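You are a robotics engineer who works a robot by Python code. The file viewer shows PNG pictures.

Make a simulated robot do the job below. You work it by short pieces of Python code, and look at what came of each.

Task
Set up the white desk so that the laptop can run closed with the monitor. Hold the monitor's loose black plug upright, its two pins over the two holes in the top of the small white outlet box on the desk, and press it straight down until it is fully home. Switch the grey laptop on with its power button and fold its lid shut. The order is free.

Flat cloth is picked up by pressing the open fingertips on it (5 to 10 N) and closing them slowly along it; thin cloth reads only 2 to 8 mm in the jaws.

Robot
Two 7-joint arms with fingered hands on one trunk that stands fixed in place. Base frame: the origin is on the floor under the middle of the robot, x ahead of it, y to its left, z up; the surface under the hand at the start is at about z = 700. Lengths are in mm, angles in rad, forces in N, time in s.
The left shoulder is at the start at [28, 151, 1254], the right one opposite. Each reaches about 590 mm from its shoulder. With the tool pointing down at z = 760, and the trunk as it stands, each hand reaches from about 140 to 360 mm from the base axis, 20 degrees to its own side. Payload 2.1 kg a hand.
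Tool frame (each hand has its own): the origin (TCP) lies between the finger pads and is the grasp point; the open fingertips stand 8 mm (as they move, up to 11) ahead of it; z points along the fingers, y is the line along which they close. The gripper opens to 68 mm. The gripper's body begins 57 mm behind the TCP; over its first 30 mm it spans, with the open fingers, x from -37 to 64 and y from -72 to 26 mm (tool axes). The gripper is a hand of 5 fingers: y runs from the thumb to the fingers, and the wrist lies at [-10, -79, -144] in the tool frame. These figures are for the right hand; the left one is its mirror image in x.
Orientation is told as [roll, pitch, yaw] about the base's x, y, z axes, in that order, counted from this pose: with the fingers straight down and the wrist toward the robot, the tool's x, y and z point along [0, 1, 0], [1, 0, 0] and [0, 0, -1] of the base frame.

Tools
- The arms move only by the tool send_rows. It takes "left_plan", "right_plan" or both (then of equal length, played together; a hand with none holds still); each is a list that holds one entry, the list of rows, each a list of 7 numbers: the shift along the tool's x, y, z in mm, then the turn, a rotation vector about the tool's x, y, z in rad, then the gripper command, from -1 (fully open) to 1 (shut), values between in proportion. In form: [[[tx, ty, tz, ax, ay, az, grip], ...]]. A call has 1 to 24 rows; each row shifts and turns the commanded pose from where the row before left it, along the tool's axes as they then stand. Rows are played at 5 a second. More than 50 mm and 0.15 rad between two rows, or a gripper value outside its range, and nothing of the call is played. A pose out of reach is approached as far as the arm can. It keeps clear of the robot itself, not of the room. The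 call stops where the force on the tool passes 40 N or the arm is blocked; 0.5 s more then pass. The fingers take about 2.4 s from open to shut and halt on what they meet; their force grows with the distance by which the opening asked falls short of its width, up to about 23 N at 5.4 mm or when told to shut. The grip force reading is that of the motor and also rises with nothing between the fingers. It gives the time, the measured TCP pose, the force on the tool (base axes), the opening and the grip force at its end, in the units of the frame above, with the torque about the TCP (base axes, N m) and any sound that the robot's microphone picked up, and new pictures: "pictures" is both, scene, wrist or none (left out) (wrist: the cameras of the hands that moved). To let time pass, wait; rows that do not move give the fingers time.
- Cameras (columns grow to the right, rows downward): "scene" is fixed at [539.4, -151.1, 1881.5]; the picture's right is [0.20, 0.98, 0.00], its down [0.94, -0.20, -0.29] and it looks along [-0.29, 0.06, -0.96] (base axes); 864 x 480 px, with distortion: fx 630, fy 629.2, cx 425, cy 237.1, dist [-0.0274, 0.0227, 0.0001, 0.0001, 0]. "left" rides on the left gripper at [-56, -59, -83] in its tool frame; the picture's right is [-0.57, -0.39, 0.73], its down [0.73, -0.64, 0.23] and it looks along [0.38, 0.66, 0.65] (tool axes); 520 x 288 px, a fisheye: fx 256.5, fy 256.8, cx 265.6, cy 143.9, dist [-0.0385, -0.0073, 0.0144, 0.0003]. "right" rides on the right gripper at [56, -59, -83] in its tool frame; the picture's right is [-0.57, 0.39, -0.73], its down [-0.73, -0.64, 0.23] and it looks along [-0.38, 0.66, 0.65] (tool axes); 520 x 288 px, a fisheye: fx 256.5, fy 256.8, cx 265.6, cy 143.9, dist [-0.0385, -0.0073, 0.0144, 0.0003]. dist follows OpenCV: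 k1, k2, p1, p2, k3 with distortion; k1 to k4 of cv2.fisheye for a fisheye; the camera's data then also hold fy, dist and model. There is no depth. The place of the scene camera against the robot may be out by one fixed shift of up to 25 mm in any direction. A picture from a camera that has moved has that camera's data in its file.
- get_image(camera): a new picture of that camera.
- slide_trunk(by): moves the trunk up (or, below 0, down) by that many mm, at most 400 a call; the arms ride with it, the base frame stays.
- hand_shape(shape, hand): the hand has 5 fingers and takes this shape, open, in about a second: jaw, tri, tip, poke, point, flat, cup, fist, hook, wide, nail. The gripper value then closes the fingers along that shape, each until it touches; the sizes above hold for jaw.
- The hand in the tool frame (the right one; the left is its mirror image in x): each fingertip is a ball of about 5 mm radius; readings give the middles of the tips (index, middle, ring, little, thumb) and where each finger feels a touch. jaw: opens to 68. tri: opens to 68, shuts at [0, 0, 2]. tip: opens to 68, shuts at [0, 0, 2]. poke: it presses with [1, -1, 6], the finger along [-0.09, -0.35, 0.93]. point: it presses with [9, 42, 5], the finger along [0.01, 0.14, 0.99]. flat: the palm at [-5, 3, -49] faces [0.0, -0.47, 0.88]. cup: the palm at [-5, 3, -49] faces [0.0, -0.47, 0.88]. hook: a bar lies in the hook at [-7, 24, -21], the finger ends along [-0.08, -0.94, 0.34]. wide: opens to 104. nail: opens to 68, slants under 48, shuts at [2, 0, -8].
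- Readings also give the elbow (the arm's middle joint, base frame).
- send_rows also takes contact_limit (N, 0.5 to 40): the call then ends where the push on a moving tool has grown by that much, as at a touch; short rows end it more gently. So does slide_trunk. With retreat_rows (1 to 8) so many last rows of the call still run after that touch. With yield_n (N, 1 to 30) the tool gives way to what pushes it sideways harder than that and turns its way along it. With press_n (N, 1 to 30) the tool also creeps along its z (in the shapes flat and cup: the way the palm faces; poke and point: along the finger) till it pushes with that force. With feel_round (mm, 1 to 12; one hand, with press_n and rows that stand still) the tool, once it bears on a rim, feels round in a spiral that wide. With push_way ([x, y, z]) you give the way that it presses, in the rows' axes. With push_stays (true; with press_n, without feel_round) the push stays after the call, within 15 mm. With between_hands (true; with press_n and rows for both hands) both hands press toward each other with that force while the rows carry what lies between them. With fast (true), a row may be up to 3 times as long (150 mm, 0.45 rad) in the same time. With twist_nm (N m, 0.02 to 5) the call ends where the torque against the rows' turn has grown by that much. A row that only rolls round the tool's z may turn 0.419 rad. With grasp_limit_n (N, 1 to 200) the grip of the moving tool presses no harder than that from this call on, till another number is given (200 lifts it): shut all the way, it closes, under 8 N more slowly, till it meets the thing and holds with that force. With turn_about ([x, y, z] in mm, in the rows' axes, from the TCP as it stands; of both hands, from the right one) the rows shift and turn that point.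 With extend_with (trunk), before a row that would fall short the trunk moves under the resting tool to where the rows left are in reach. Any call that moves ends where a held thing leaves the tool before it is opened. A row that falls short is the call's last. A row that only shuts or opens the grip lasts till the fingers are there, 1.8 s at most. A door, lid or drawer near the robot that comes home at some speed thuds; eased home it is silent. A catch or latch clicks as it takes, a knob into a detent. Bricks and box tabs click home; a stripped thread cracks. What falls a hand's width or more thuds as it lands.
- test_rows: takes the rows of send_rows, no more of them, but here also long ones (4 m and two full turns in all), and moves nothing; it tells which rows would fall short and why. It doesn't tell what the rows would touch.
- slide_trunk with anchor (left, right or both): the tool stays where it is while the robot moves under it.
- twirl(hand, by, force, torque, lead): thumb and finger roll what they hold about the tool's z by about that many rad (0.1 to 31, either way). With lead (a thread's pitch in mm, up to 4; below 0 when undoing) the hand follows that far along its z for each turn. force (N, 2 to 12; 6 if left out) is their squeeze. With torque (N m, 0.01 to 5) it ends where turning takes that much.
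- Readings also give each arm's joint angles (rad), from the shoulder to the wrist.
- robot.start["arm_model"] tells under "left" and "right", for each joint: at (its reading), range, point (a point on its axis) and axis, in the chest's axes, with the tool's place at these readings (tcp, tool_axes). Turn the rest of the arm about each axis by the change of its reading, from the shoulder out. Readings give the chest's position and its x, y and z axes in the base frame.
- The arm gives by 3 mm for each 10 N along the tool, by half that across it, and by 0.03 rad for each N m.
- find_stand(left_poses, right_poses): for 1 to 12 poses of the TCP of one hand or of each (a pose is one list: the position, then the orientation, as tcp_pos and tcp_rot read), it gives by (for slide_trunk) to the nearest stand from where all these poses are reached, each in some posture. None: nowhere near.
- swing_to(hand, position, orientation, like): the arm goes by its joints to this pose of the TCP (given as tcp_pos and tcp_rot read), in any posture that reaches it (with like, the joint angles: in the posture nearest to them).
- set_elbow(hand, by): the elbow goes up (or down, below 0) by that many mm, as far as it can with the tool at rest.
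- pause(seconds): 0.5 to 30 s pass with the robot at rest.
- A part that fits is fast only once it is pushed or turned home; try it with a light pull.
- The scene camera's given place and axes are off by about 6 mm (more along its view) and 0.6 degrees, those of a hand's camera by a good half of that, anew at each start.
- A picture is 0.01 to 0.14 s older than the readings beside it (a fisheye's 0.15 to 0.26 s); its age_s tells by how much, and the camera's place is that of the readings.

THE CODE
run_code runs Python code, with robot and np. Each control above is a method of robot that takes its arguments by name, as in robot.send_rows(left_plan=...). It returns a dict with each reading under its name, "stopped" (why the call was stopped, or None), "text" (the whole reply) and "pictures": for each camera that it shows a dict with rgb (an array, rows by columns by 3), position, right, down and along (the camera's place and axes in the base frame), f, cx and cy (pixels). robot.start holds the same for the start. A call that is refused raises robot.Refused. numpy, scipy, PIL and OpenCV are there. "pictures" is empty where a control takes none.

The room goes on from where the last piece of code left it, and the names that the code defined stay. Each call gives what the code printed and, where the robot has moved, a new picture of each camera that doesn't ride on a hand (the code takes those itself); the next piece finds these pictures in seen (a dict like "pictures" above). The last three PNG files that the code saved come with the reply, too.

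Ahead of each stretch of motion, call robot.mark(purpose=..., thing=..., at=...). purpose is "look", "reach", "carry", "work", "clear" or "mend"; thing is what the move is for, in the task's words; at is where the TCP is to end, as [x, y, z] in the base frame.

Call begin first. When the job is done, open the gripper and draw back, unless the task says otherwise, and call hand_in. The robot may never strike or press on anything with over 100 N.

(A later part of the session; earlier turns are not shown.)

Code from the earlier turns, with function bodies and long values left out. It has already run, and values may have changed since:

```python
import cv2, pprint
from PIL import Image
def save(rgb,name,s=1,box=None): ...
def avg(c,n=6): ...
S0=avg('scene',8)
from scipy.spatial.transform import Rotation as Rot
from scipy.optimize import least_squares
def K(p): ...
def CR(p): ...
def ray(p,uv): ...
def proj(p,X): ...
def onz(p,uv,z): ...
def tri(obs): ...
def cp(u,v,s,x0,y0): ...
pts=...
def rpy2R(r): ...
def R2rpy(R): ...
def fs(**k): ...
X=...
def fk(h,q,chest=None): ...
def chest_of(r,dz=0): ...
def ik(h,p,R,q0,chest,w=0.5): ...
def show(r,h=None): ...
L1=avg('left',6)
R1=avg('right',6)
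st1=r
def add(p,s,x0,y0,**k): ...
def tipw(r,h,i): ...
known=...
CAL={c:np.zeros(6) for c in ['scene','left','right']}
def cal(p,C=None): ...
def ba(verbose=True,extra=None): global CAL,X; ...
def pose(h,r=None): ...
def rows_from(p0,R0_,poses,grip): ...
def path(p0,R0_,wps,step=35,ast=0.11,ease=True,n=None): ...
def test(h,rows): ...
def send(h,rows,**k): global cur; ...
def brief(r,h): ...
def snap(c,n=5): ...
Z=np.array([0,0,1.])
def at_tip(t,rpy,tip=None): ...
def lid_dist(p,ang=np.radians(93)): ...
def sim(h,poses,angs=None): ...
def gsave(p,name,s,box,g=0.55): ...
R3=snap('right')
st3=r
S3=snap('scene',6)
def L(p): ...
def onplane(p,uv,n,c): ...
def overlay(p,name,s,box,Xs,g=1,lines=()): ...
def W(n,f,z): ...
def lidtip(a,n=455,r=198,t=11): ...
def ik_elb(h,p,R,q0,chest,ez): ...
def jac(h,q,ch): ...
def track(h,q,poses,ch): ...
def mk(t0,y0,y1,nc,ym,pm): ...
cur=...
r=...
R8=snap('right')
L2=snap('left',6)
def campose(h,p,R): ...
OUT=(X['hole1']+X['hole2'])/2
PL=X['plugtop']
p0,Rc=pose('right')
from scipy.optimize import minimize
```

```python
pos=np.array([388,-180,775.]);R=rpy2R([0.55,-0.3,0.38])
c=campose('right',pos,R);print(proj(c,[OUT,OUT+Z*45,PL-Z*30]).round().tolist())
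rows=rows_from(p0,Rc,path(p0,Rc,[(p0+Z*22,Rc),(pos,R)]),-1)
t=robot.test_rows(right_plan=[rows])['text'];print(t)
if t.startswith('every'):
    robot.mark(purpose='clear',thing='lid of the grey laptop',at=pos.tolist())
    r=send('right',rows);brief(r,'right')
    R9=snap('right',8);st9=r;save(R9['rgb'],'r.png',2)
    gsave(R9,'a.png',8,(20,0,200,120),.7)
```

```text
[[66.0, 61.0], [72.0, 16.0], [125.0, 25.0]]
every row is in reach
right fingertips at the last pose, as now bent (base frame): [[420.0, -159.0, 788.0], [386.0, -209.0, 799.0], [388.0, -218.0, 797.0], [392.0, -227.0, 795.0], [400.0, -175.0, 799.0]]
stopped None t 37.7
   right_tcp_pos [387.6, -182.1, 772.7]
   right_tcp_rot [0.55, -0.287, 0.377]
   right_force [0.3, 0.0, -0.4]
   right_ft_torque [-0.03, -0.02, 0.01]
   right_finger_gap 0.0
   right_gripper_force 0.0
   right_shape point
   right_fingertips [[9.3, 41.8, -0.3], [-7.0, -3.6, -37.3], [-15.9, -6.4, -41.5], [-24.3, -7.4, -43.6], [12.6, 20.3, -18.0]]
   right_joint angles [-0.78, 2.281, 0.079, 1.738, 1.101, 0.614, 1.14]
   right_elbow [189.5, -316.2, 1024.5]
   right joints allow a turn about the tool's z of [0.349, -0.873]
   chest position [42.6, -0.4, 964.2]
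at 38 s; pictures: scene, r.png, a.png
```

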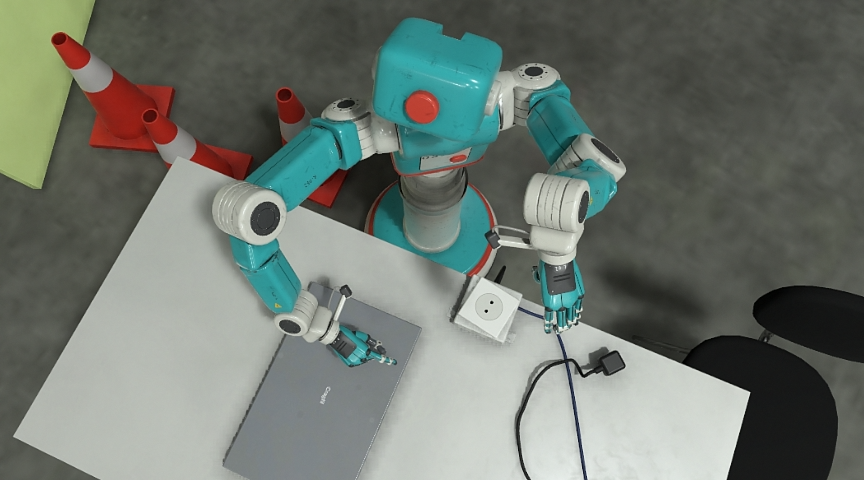

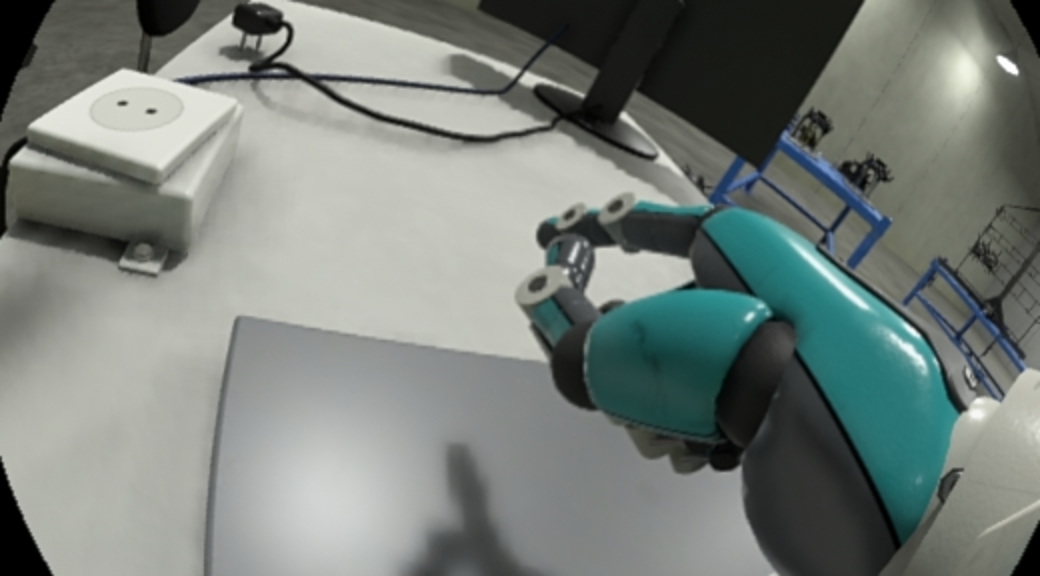

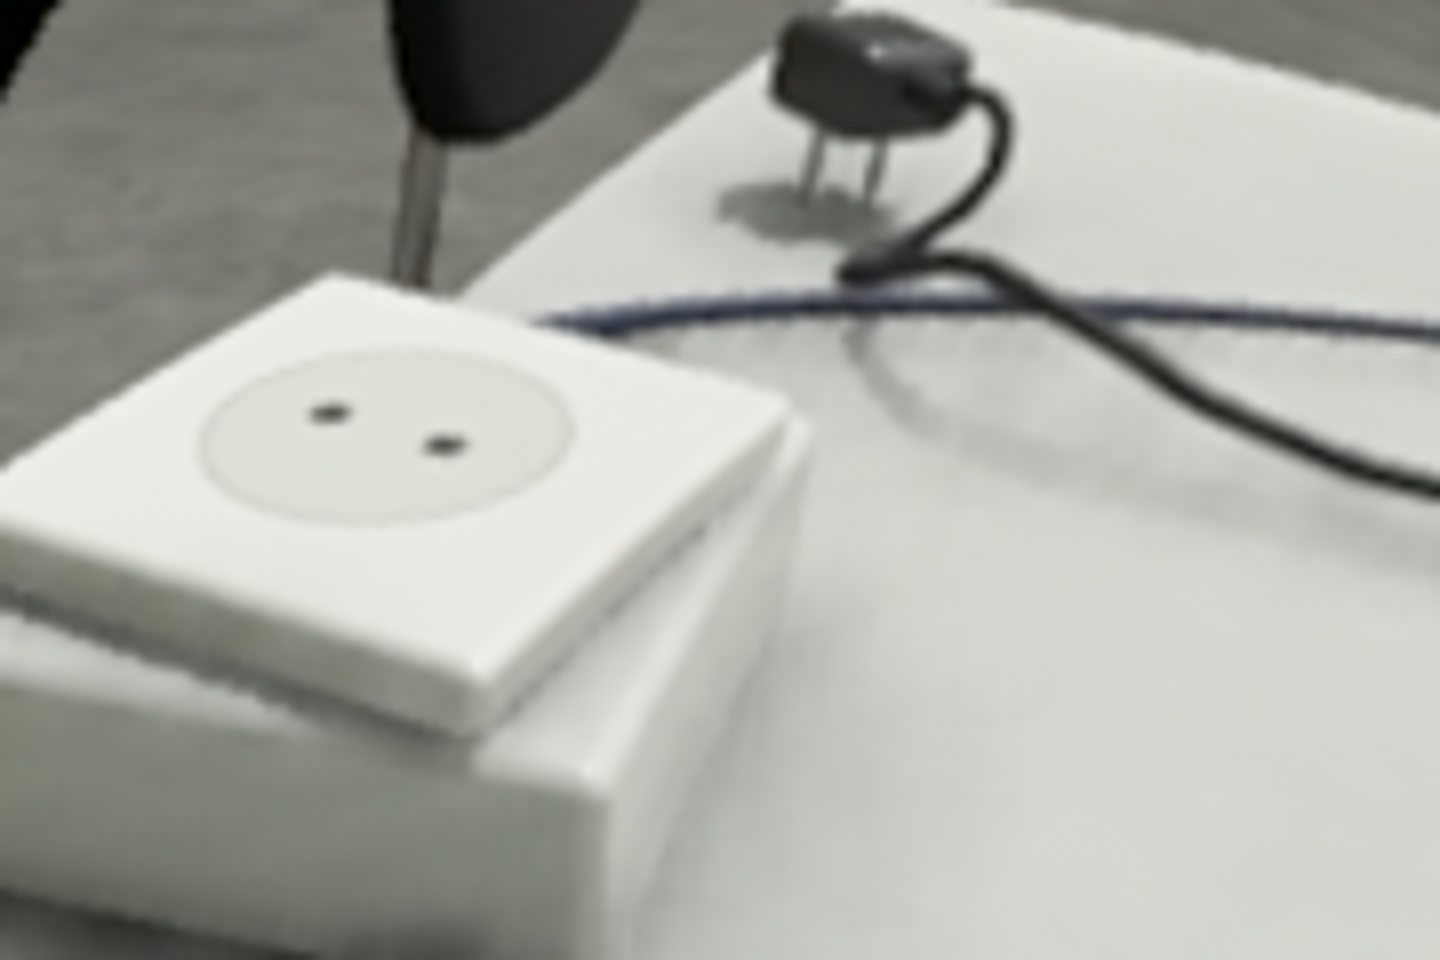

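```python
add(R9,8,20,0,hole1=(330,412),hole2=(444,444),plateA=(482,685),plugtop=(880,38))
add(L2,3,0,0,hole1=(1379,695),hole2=(1384,658),plugtop=(1002,699))
ba()
a=onz(cal(R9),cp(806,205,8,20,0),700.5);b=onz(cal(R9),cp(868,206,8,20,0),700.5);print(a,b,b-a,np.degrees(np.arctan2(*(b-a)[[1,0]])))
cs=[onz(cal(S0),cp(u,v,12,560,330),744) for u,v in [(497,347),(680,270),(772,440),(588,532)]]
print(np.array(cs));print([ (np.linalg.norm(cs[i]-cs[i-1]).round(1),np.degrees(np.arctan2(*(cs[i]-cs[i-1])[[1,0]])).round(1)) for i in range(4)])
cs=[onz(cal(S0),cp(u,v,9,435,255),740) for u,v in [(213,529),(424,198),(762,413),(553,748)]]
print([ (np.linalg.norm(cs[i]-cs[i-1]).round(1),np.degrees(np.arctan2(*(cs[i]-cs[i-1])[[1,0]])).round(1)) for i in range(4)])
gsave(L2,'a.png',14,(310,195,390,255),.6)
gsave(R9,'b.png',22,(105,0,155,40),.55)
```

```text
{'scene': array([21.153, -2.126,  6.43 ,  0.001,  0.001, -0.006]), 'left': array([ 0.49 ,  4.335, -0.013, -0.007, -0.008, -0.008]), 'right': array([-0.451,  0.935, -4.641, -0.002,  0.002,  0.002])}
hole1 [343.4  36.6 745.3] [0.3, 0.4, 0.2, 0.6, 0.1, 0.2, 0.3]
hole2 [356.8  23.2 745.3] [0.2, 0.1, 0.3, 0.4, 0.1, 0.2, 0.2]
lapFR [361.3 -99.2 719. ] [0.6, 0.6, 0.4, 0.5, 0.3]
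kbFR [ 321.3 -180.6  719.1] [0.2, 0.1, 0.4, 0.1]
kbBR [ 253.8 -277.6  718.6] [0.1, 0.5, 0.1, 0.1]
kbBL [ 519.  -460.9  722.7] [0.1, 0.2, 0.1]
kbFL [ 588.5 -367.2  719.8] [0.3, 0.2, 0.1, 0.1, 0.1]
lapFL [ 652.7 -300.6  717.6] [0.6, 0.0, 0.3, 0.7]
lidR [ 228.9 -289.5  937.1] [0.1, 0.4, 0.1]
lidL [ 522.7 -488.7  941.9] [0.4, 0.7, 1.3, 1.2]
plugtop [492.8 220.8 748.4] [0.0, 0.4, 0.4, 0.1, 0.2]
deskc [593.7 466.7 703.5] [0.0, 0.0]
plateA [351.  -28.2 741.9] [0.6, 0.1, 0.8, 0.7, 0.6, 0.1]
plateB [292.8  29.7 743.7] [0.2, 0.1, 0.4, 0.2]
mouse [ 735.9 -201.1  720.2] [0.2, 0.2]
moncorner [ 974.  -120.3  771.9] [0.1, 0.2, 0.2]
hingeR [ 235.8 -279.   720.3] [0.5, 0.1, 0.4]
btnF [ 257.  -245.9  713.8] [0.9, 0.9]
[494.263 243.113 700.5  ] [511.019 242.158 700.5  ] [16.757 -0.955  0.   ] -3.2620211283894127
[[481.571 204.585 744.   ]
 [476.128 234.534 744.   ]
 [502.926 240.814 744.   ]
 [510.317 210.274 744.   ]]
[(np.float64(29.3), np.float64(-168.8)), (np.float64(30.4), np.float64(100.3)), (np.float64(27.5), np.float64(13.2)), (np.float64(31.4), np.float64(-76.4))]
[(np.float64(80.6), np.float64(-134.8)), (np.float64(82.0), np.float64(135.6)), (np.float64(81.3), np.float64(44.9)), (np.float64(81.6), np.float64(-44.8))]
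at 38 s; pictures: a.png, b.png
```

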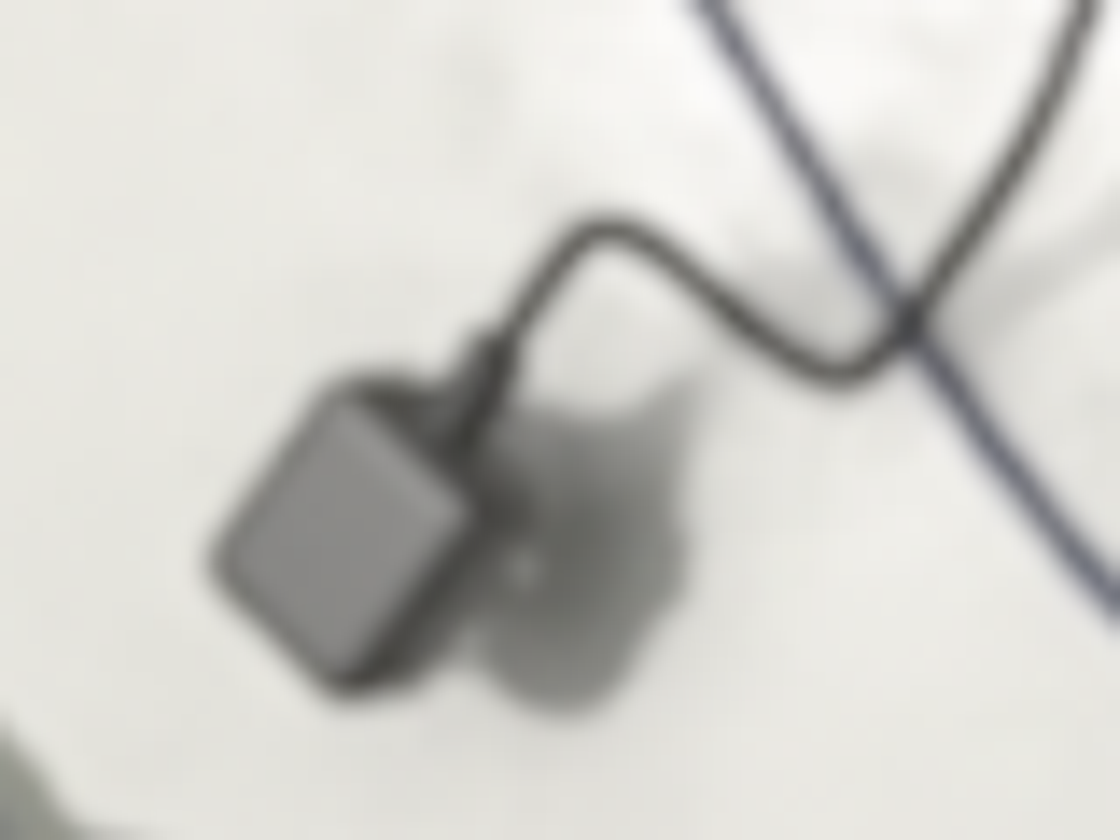

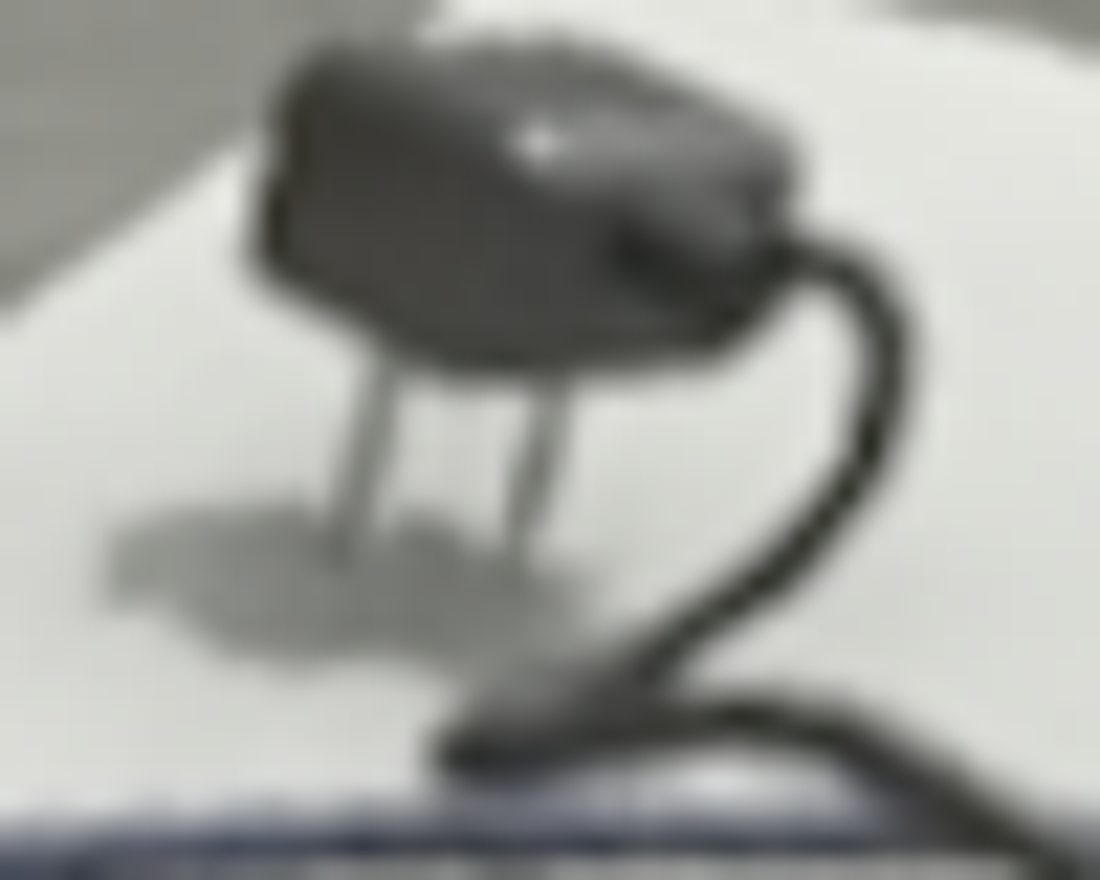

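```python
robot.mark(purpose='reach',thing="the monitor's black plug",at=[493,221,738])
cur=robot.hand_shape(shape='tri',hand='left')
p0,Rc=pose('left');Rg=rpy2R([0,0,0.21])
w1=(np.array([468,178,860.]),rpy2R([0,0,0.15]))
ps=path(p0,Rc,[w1],step=34)
allp=ps+[(np.array([492,220,790.]),Rg),(np.array([493,221,738.]),Rg),(np.array([480,205,800.]),Rg),(np.array([420,120,805.]),rpy2R([0,0,-.3])),(np.array([350,30,795.]),rpy2R([0,0,-.785])),(np.array([350,30,750.]),rpy2R([0,0,-.785]))]
t=robot.test_rows(left_plan=[rows_from(p0,Rc,allp,-1)])['text'];print(t)
if t.startswith('every'):
    r=send('left',rows_from(p0,Rc,ps,-1));brief(r,'left')
    L3=snap('left',8);stL3=r;save(L3['rgb'],'l.png',3)
```

```text
every row is in reach
left fingertips at the last pose, as now bent (base frame): [[372.0, -1.0, 747.0], [381.0, 7.0, 746.0], [357.0, 45.0, 783.0], [362.0, 52.0, 785.0], [321.0, 58.0, 748.0]]
stopped None t 41.2
   left_tcp_pos [468.6, 176.9, 857.6]
   left_tcp_rot [0.001, 0.004, 0.147]
   left_force [0.1, -0.8, 0.5]
   left_ft_torque [-0.01, 0.01, 0.04]
   left_finger_gap 64.4
   left_gripper_force 0.0
   left_shape tri
   left_fingertips [[-5.8, 38.1, 1.6], [6.3, 38.5, 3.2], [16.0, -4.7, -36.8], [23.5, -5.5, -40.3], [-0.1, -39.5, 1.0]]
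   left_joint angles [1.602, 0.796, -1.182, 1.592, 0.977, -1.449, 0.866]
   left_elbow [226.6, 291.7, 949.0]
   left joints allow a turn about the tool's z of [1.396, -1.571]
   chest position [41.6, -1.5, 962.8]
at 41 s; pictures: scene, l.png
```

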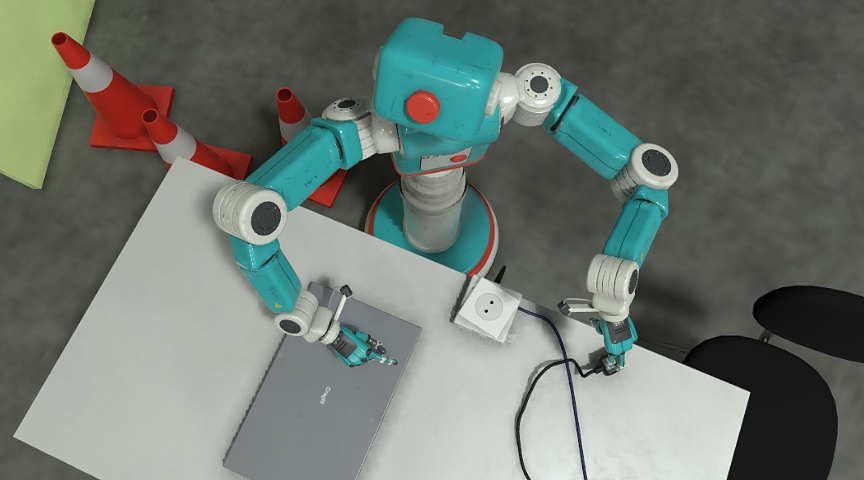

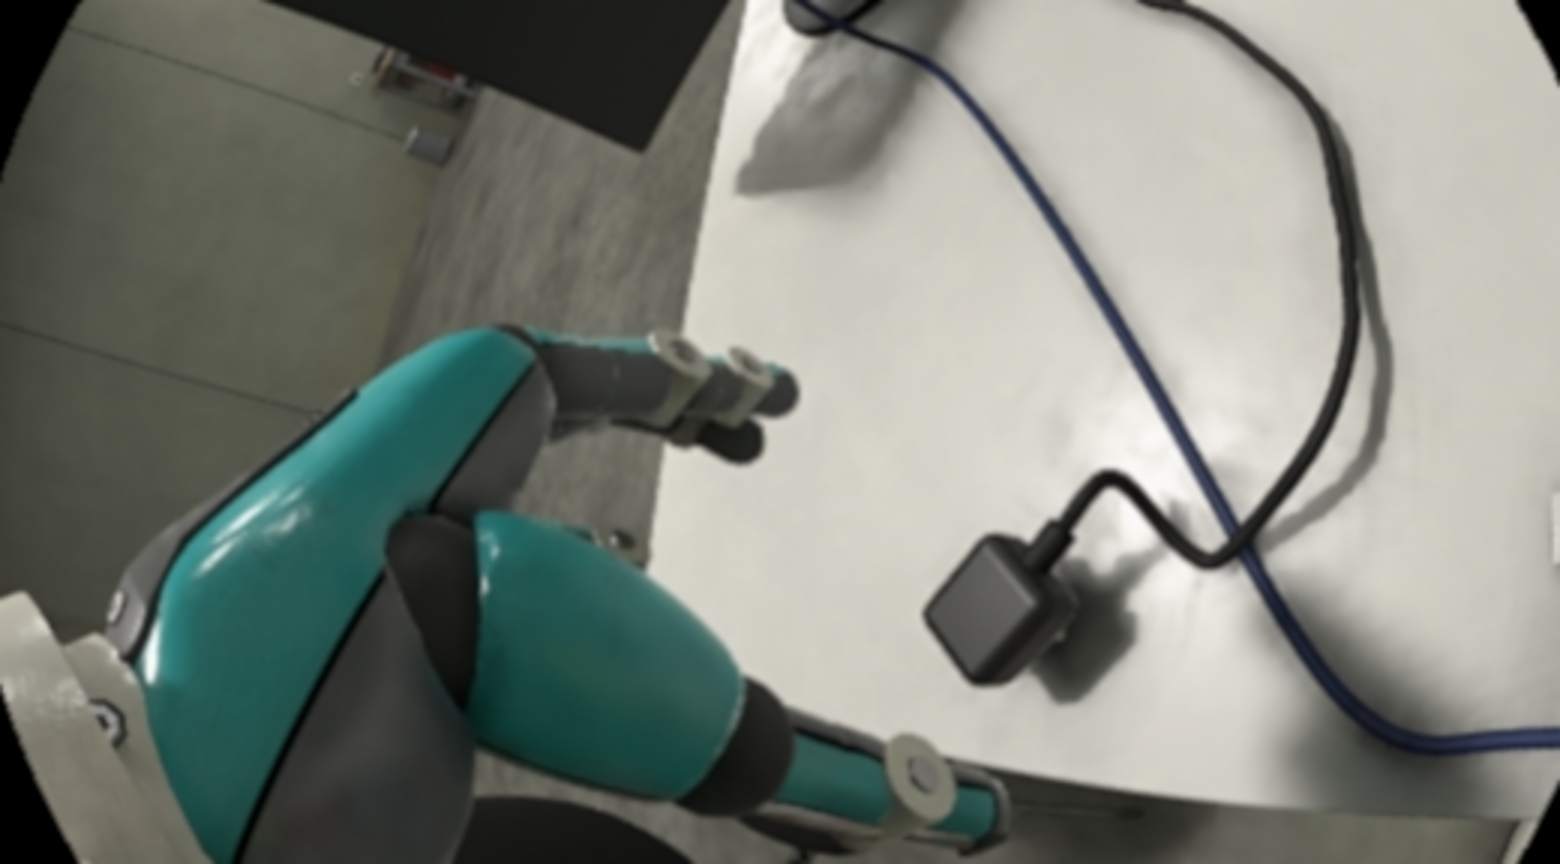

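```python
def boxlines(c,R,d):
    import itertools
    V=[np.array(s) for s in itertools.product([-1,1],repeat=3)]
    return [(c+R@(a*d/2),c+R@(b*d/2)) for i,a in enumerate(V) for b in V[i+1:] if np.abs(a-b).sum()==2]
def pluglines(c,R,d):
    return boxlines(c,R,d)+[(c+R@[s*9.5,0,-d[2]/2],c+R@[s*9.5,0,-d[2]/2-19]) for s in(-1,1)]
Rz=lambda a:Rot.from_rotvec([0,0,a]).as_matrix()
PD=np.array([34,37,24.]);PC=X['plugtop']-Z*12
overlay(L3,'a.png',12,(295,160,385,240),[],.6,pluglines(PC,Rz(.21),PD))
overlay(L3,'b.png',14,(215,105,285,165),[tipw(stL3,'left',i) for i in (0,1)],.7)
S5=snap('scene',6)
overlay(S5,'c.png',12,(570,310,650,390),[tipw(stL3,'left',i) for i in (0,1,4)],.7)
```

```text
at 41 s; pictures: a.png, b.png, c.png
```

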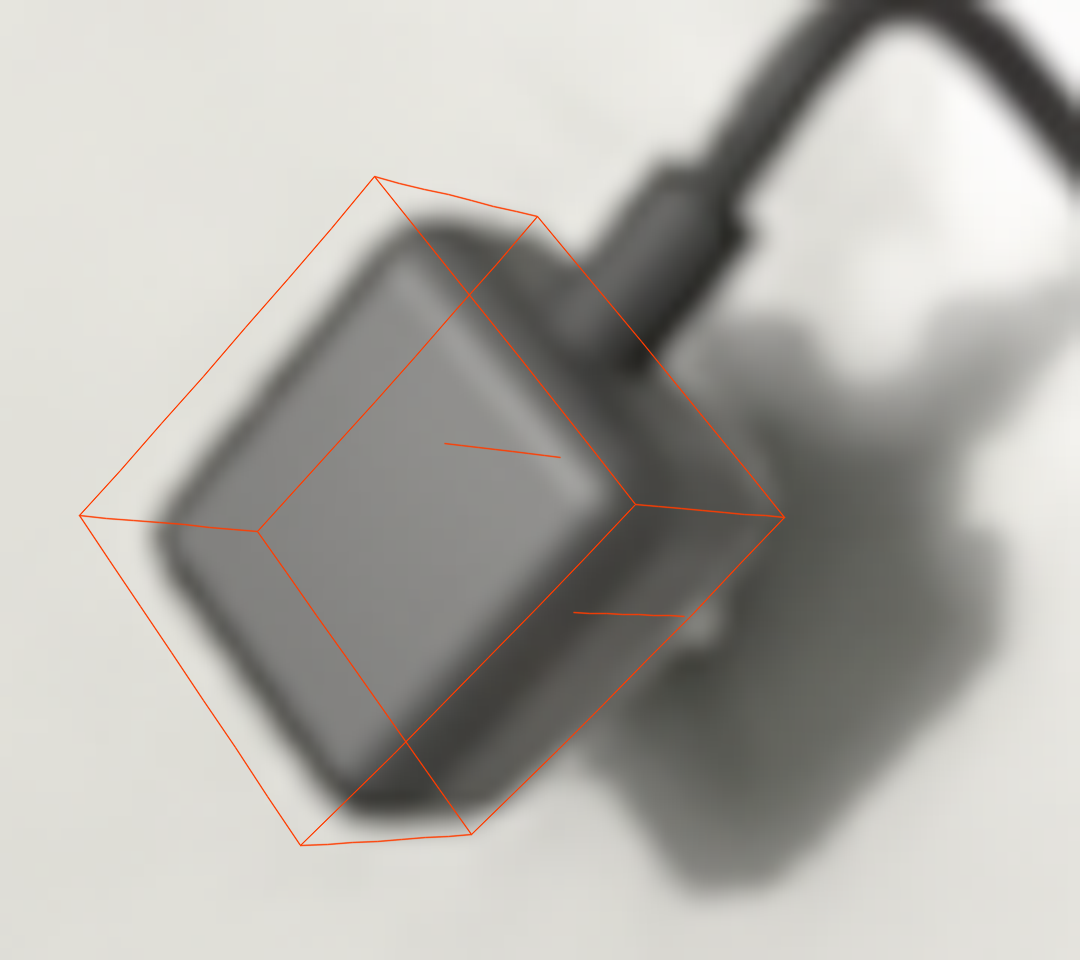

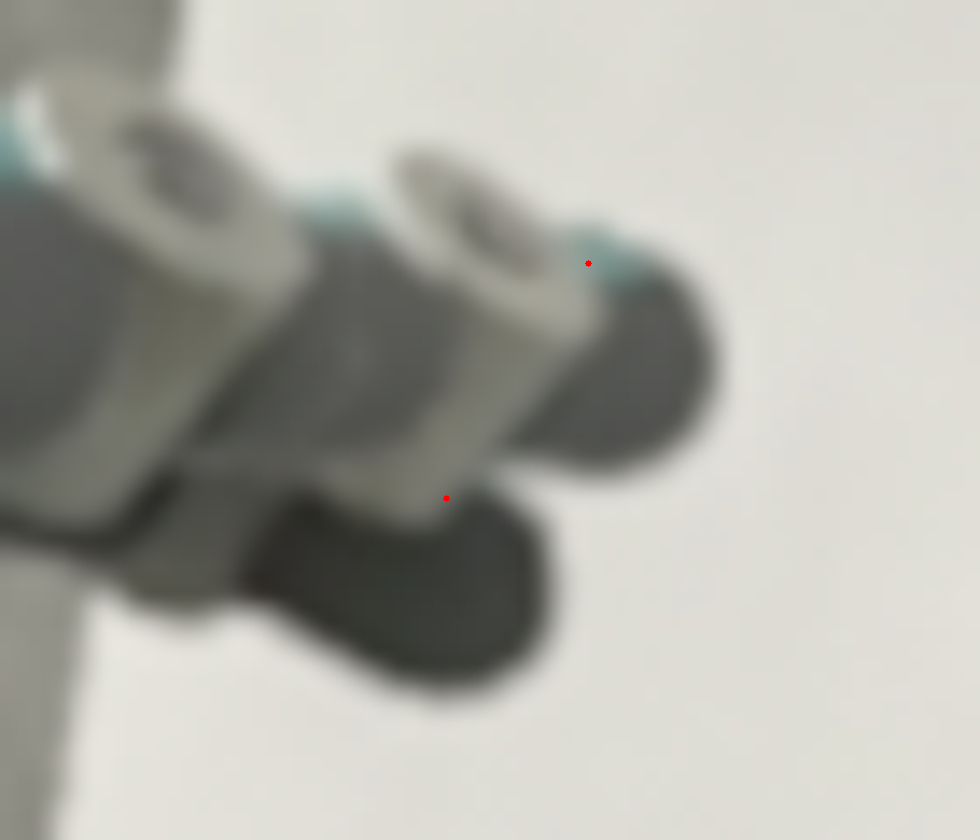

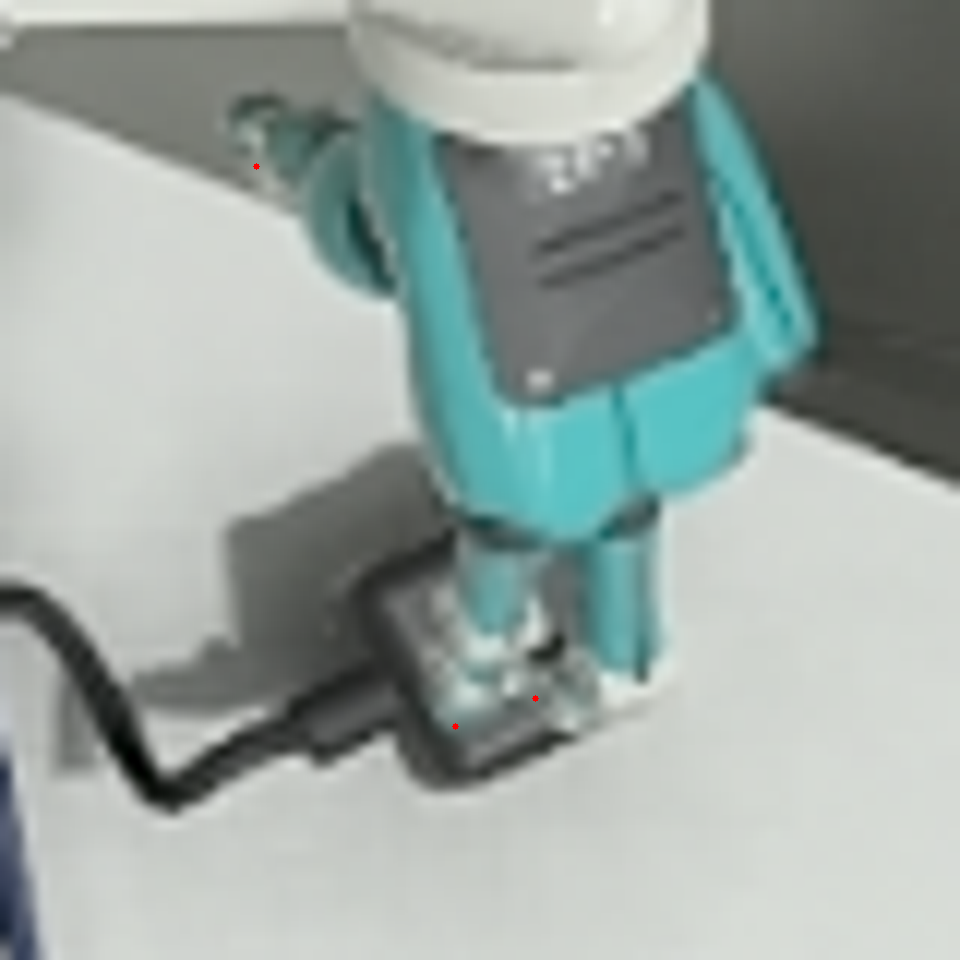

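```python
# fingertip sightings are rigid with the camera: no pose noise on them
rigid=[(L3,tipw(stL3,'left',0),cp(598,358,14,215,105),1.5),(L3,tipw(stL3,'left',1),cp(441,590,14,215,105),1.5),(R3,tipw(st3,'right',0),cp(705,590,12,214,72),1.5),
       (R1,tipw(st1,'right',0),cp(829,388,3,0,0),1),(R1,tipw(st1,'right',1),cp(861,433,3,0,0),1),(R1,tipw(st1,'right',2),cp(903,470,3,0,0),1)]
known=[k for k in known if k[0]['cam']=='scene']+[(S3,tipw(st3,'right',0),cp(455,378,14,305,245),1.2),(S5,tipw(stL3,'left',0),cp(460,695,12,570,310),.8),(S5,tipw(stL3,'left',4),cp(255,135,12,570,310),.8)]
add(L3,12,295,160,plugtop=(380,518))
from scipy.sparse import lil_matrix
DP={}
def cal(p,C=None,D=None):
    c=(C or CAL)[p['cam']]+(DP if D is None else D).get(id(p),0);R=CR(p);q=dict(p)
    q['position']=p['position']+R@c[:3];R2=R@cv2.Rodrigues(c[3:])[0]
    q['right'],q['down'],q['along']=R2.T;return q
def ba(show=('hole1','hole2','plugtop','deskc','kbFR','kbBL','plateA')):
    global CAL,X,DP
    names=[n for n in pts if len(pts[n])>1]
    ids=list({id(p) for n in names for p,_ in pts[n] if p['cam']!='scene'});o1=18+3*len(names)
    x0=np.r_[CAL['scene'],CAL['left'],CAL['right'],np.concatenate([tri([(cal(p),uv) for p,uv in pts[n]])[0] for n in names]),np.zeros(6*len(ids))]
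    def un(x): return {'scene':x[:6],'left':x[6:12],'right':x[12:18]},{n:x[18+3*i:21+3*i] for i,n in enumerate(names)},{k:x[o1+6*i:o1+6*i+6] for i,k in enumerate(ids)}
    def f(x):
        C,Y,D=un(x);res=[];cache={}
        def cc(p):
            if id(p) not in cache: cache[id(p)]=cal(p,C,D)
            return cache[id(p)]
        for n in names:
            for p,uv in pts[n]: res+=list((proj(cc(p),Y[n])[0]-uv)/(0.25 if n.startswith('hole') else 0.5))
        for p,Xk,uv,w in known: res+=list(w*(proj(cc(p),Xk)[0]-uv))
        for p,Xk,uv,w in rigid: res+=list(w*(proj(cal(p,C,{}),Xk)[0]-uv))
        res+=list(x[:3]/15)+list(x[3:6]/0.008)
        for o in (6,12): res+=list(x[o:o+3]/2.2)+list(x[o+3:o+6]/0.004)
        for d in D.values(): res+=list(d[:3]/0.8)+list(d[3:]/0.002)
        res+=[(Y[k][2]-716.8)/1.0 for k in ('kbFR','kbBR','kbBL','kbFL')]+[(Y['hole1'][2]-Y['hole2'][2])/.1]
        return np.array(res)
    s=least_squares(f,x0,loss='soft_l1',x_scale='jac',max_nfev=25);CAL,X,DP=un(s.x)
    print(CAL,'cost',s.cost)
    for n in show: print(n,X[n].round(1),[float(np.linalg.norm(proj(cal(p),X[n])[0]-uv).round(1)) for p,uv in pts[n]])
    print([(proj(cal(p,None,{}),Xk)[0]-uv).round(1).tolist() for p,Xk,uv,w in rigid+known])
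ba()
```

```text
{'scene': array([21.297, -3.61 ,  5.188, -0.002,  0.   , -0.001]), 'left': array([-0.465,  0.924,  2.343, -0.005, -0.003, -0.004]), 'right': array([-0.52 ,  1.089, -2.681, -0.007,  0.002,  0.005])} cost 35.075806156449474
hole1 [345.5  35.4 743. ] [0.2, 0.3, 0.0, 0.2, 0.1, 0.1, 0.1]
hole2 [358.8  21.8 743. ] [0.1, 0.1, 0.0, 0.0, 0.2, 0.0, 0.0]
plugtop [496.2 219.8 744.4] [0.3, 0.3, 0.2, 0.2, 0.2, 0.2]
deskc [598.6 467.4 697.4] [0.1, 0.1]
kbFR [ 322.2 -182.5  717.2] [0.4, 0.1, 0.1, 0.2]
kbBL [ 519.9 -465.3  717.1] [0.3, 0.3, 0.1]
plateA [352.8 -29.6 739.9] [0.8, 0.1, 0.6, 0.4, 0.6, 0.1]
[[-0.4, -0.2], [0.5, 0.2], [-3.2, -2.6], [1.0, 0.0], [-0.3, 0.4], [1.3, 0.6], [-0.6, -0.9], [-0.9, -1.2], [0.4, -1.1], [-0.6, -0.2], [0.0, 0.8], [0.1, 0.6], [0.5, 0.7]]
at 41 s; pictures: none, as the robot has not moved
```

```python
p0,Rc=pose('left')
ps=path(p0,Rc,[(np.array([492,213,800.]),Rg),(np.array([496,220,768.]),Rg)],step=24)
r=send('left',rows_from(p0,Rc,ps,np.linspace(-.9,-.55,len(ps))));brief(r,'left')
L4=snap('left',8);stL4=r;save(L4['rgb'],'l.png',2)
R10=snap('right',8)
PD=np.array([32,35,22.]);PC=X['plugtop']-Z*11
u,v=proj(cal(L4),PC)[0].astype(int);box4=(int(u-70),int(v-70),int(u+60),int(v+60));print(box4)
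overlay(L4,'a.png',8,box4,[tipw(stL4,'left',i) for i in (0,1,4)],.6,pluglines(PC,Rz(.21),PD))
overlay(R10,'b.png',20,(100,0,160,40),[tipw(stL4,'left',i) for i in (0,1,4)],.6,pluglines(PC,Rz(.21),PD))
```

```text
stopped None t 43.6
   left_tcp_pos [496.1, 219.3, 770.2]
   left_tcp_rot [-0.002, -0.005, 0.215]
   left_force [-0.3, 0.0, 0.8]
   left_ft_torque [0.0, -0.01, -0.01]
   left_finger_gap 52.4
   left_gripper_force 0.1
   left_shape tri
   left_fingertips [[-6.2, 31.3, 3.5], [5.4, 31.2, 3.1], [16.6, -4.8, -36.1], [23.7, -5.5, -41.6], [-0.5, -30.4, 2.0]]
   left_joint angles [1.395, 0.784, -1.21, 1.33, 0.859, -1.133, 0.803]
   left_elbow [222.5, 284.2, 913.4]
   left joints allow a turn about the tool's z of [1.047, -1.222]
   chest position [41.6, -1.3, 962.8]
(254, 130, 384, 260)
at 44 s; pictures: scene, l.png, a.png, b.png
```

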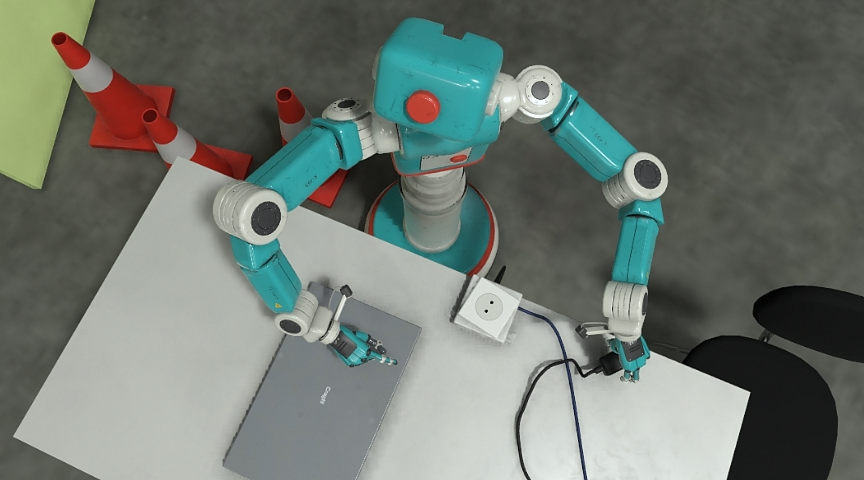

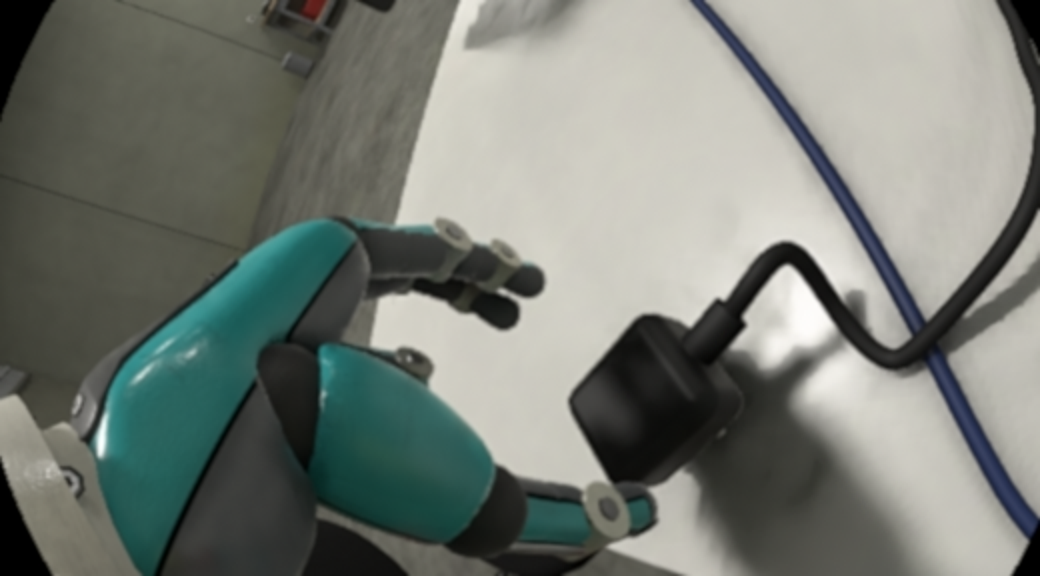

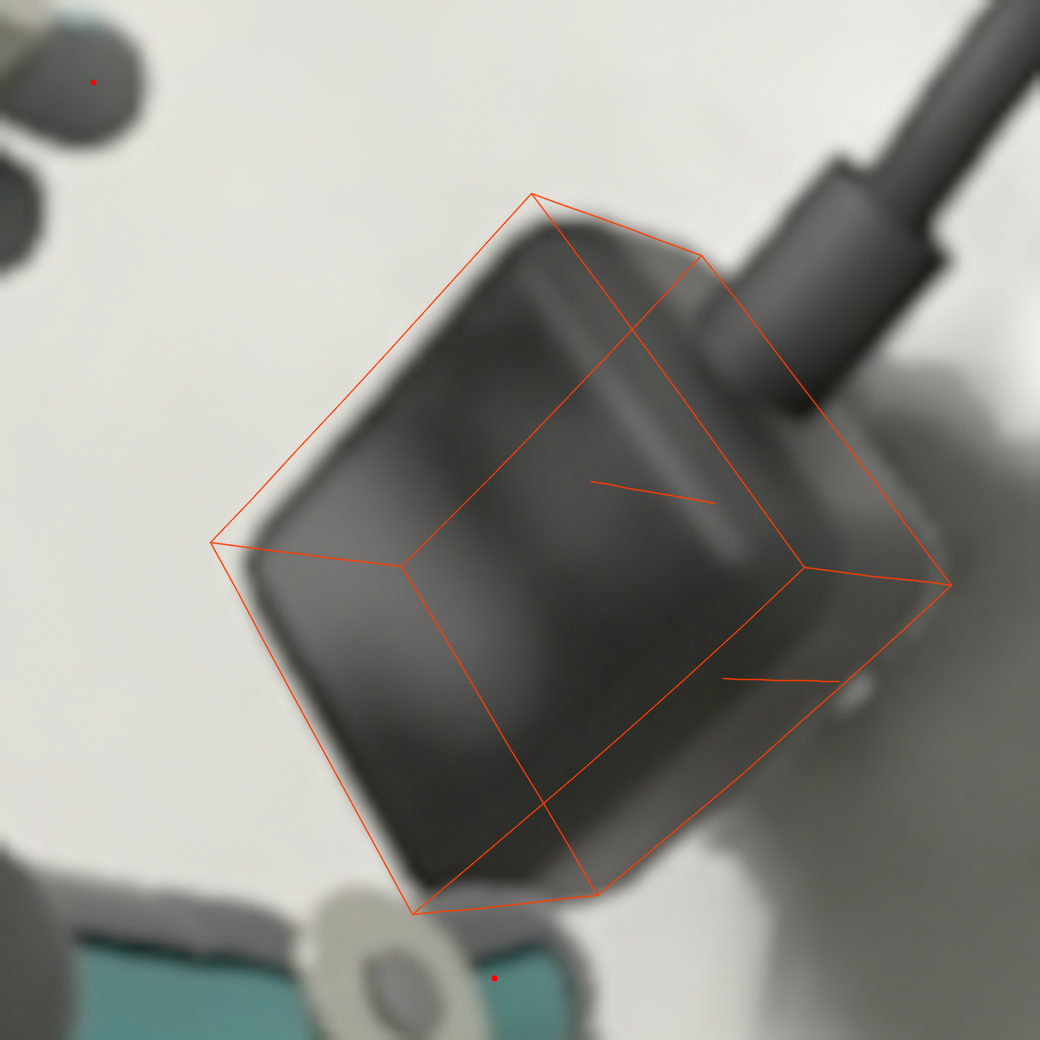

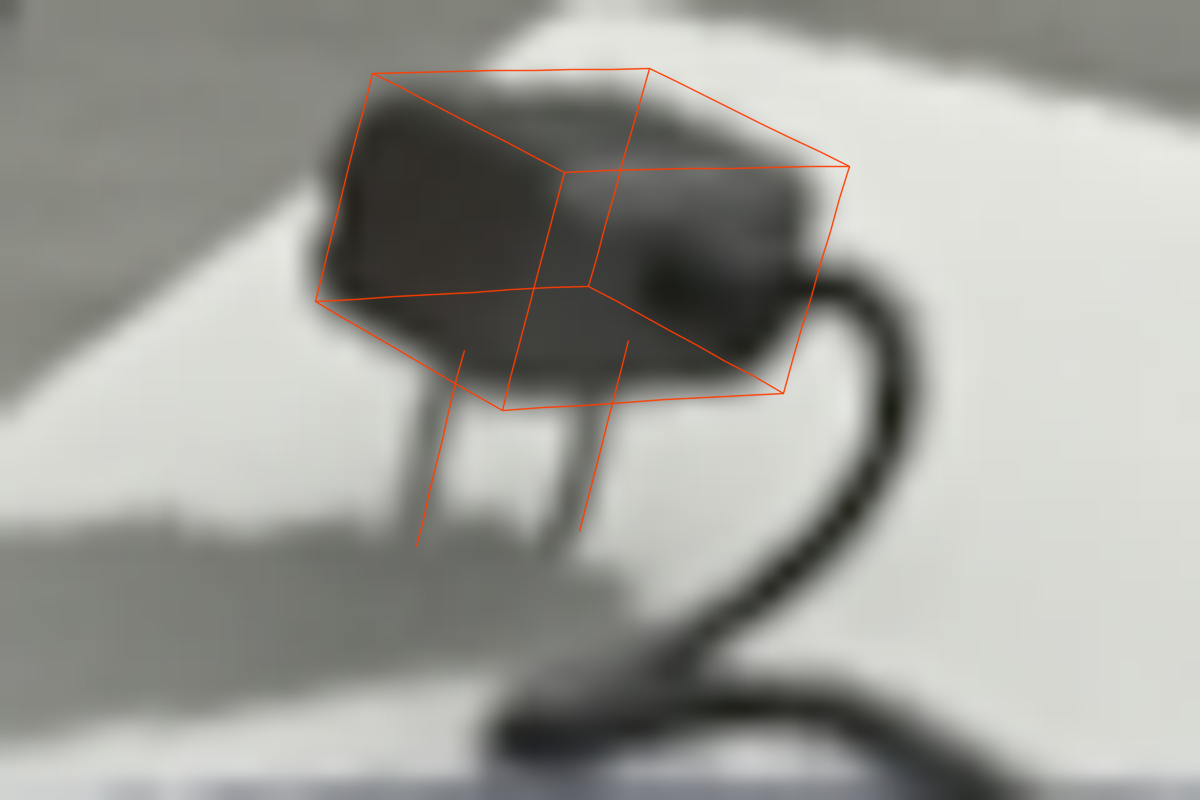

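```python
from scipy.spatial import ConvexHull
from scipy.ndimage import map_coordinates
import itertools
SG=np.array(list(itertools.product([-1,1],repeat=3)),float)
i_=np.arange(300)+.5;SPH=np.stack([np.sqrt(1-(1-2*i_/300)**2)*np.cos(2.39996*i_),np.sqrt(1-(1-2*i_/300)**2)*np.sin(2.39996*i_),1-2*i_/300],1)
def outline(pc,c,R,d,rad,step=1.5):
    Y=((SG*(d/2-rad))[:,None]+SPH*rad).reshape(-1,3)@R.T+c
    w=c-pc['position'];w/=np.linalg.norm(w);e1=np.cross(w,[0.3,0.2,1]);e1/=np.linalg.norm(e1);e2=np.cross(w,e1)
    D=Y-pc['position'];h=ConvexHull(np.stack([D@e1,D@e2],1)/(D@w)[:,None]).vertices
    Yh=Y[np.r_[h,h[0]]];Yd=np.concatenate([np.linspace(Yh[i],Yh[i+1],10,endpoint=False) for i in range(len(h))]+[Yh[:1]])
    uv=proj(pc,Yd);s=np.r_[0,np.cumsum(np.linalg.norm(np.diff(uv,axis=0),axis=1))];t=np.arange(0,s[-1],step)
    uv=np.stack([np.interp(t,s,uv[:,0]),np.interp(t,s,uv[:,1])],1)
    T=np.roll(uv,-1,0)-np.roll(uv,1,0);N=np.stack([T[:,1],-T[:,0]],1);N/=np.linalg.norm(N,axis=1)[:,None]
    N*=np.sign(((uv-uv.mean(0))*N).sum(1))[:,None];return uv,N
def edges(p,c,R,d,rad,rng=3,minc=55):
    pc=cal(p);uv,N=outline(pc,c,R,d,rad);g=np.asarray(p['rgb'],float).mean(2);t=np.arange(-rng-2.5,rng+2.51,.25);out=[]
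    for a,n in zip(uv,N):
        pr=map_coordinates(g,[(a[1]+t*n[1]),(a[0]+t*n[0])],order=1,mode='nearest')
        gr=pr[14:-6]-pr[6:-14];k=gr.argmax()+10
        lo,hi=pr[k-10],pr[k+10]
        if hi-lo<minc or lo>90 or k<=10 or k>=len(t)-11: continue
        seg=np.maximum.accumulate(pr[k-10:k+11]);out.append(a+n*np.interp((lo+hi)/2,seg,t[k-10:k+11]))
    return np.array(out)
def raysdf(o,Dr,c,R,d,rad):
    o2=(o-c)@R;D2=Dr@R;t0=-(D2@o2);lo,hi=t0-40,t0+40
    def sd(t):
        q=np.abs(o2+D2*t[:,None])-(d/2-rad);return np.linalg.norm(np.maximum(q,0),axis=1)+np.minimum(q.max(1),0)-rad
    for _ in range(32):
        a=lo+(hi-lo)*.45;b=lo+(hi-lo)*.55;m=sd(a)<sd(b);hi=np.where(m,b,hi);lo=np.where(m,lo,a)
    return sd((lo+hi)/2),t0
def fitplug(views,c,R,d,rad,freedims=True,rng=3,its=3,rp=0.05):
    for it in range(its):
        E=[edges(p,c,R,d,rad,rng if it==0 else 2.5) for p,_ in views]
        RY=[(cal(p)['position'],np.array([ray(cal(p),e)[1] for e in Ee])) for (p,_),Ee in zip(views,E)]
        def f(x):
            R2=cv2.Rodrigues(x[3:6])[0]@R;res=[]
            for j,((o,Dr),(p,sig)) in enumerate(zip(RY,views)):
                s,t=raysdf(o+x[10+3*j:13+3*j],Dr,c+x[:3],R2,d+x[6:9],rad+x[9]);res+=list(s/t*p['f']/.6)+list(x[10+3*j:13+3*j]/sig)
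            return np.r_[res,x[6:10]/(3 if freedims else .001),x[3:6]/rp,x[:3]/8]
        s=least_squares(f,np.zeros(10+3*len(views)),loss='soft_l1',diff_step=None,jac=lambda x:np.stack([(f(x+e)-f(x-e))/(2*e.max()) for e in np.diag(np.r_[[.02]*3,[.001]*3,[.02]*(4+3*len(views))])],1),max_nfev=15);x=s.x
        c=c+x[:3];R=cv2.Rodrigues(x[3:6])[0]@R;d=d+x[6:9];rad=rad+x[9]
    print('c',c,'rpy deg',np.degrees(Rot.from_matrix(R).as_euler('xyz')),'d',d,'rad %.2f'%rad,'n',[len(e) for e in E],'cost %.1f'%s.cost,'shifts',x[10:])
    return c,R,d,rad,E
def drawfit(p,name,s,box,c,R,d,rad,E=None,g=.6,extra=()):
    overlay(p,name,s,box,list(extra),g,pluglines(c,R,d)[-2:]);im=np.array(Image.open(name))
    cv2.polylines(im,[((outline(cal(p),c,R,d,rad,.7)[0]+.5-box[:2])*s).astype(np.int32)],True,(255,60,0),1,cv2.LINE_AA)
    if E is not None:
        for e in (E+.5-box[:2])*s: cv2.circle(im,(int(e[0]),int(e[1])),2,(0,200,255),-1)
    Image.fromarray(im).save(name)
PC,PR,PD,PRAD,E=fitplug([(L4,.3),(L3,.8),(R9,1.5),(S0,1.5)],X['plugtop']-Z*11,Rz(.21),np.array([32,35,23.]),3.)
drawfit(L4,'a.png',8,box4,PC,PR,PD,PRAD,E[0]);drawfit(R9,'b.png',16,(100,0,160,40),PC,PR,PD,PRAD,E[2])
```

```text
c [495.674 219.657 733.799] rpy deg [-1.353 -0.646 12.951] d [35.499 39.35  23.215] rad 6.77 n [103, 67, 45, 34] cost 9.1 shifts [ 0.084  0.094  0.107 -0.602 -0.258 -0.291 -0.486 -0.294 -1.505  0.124 -1.602 -0.519]
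at 44 s; pictures: a.png, b.png
```

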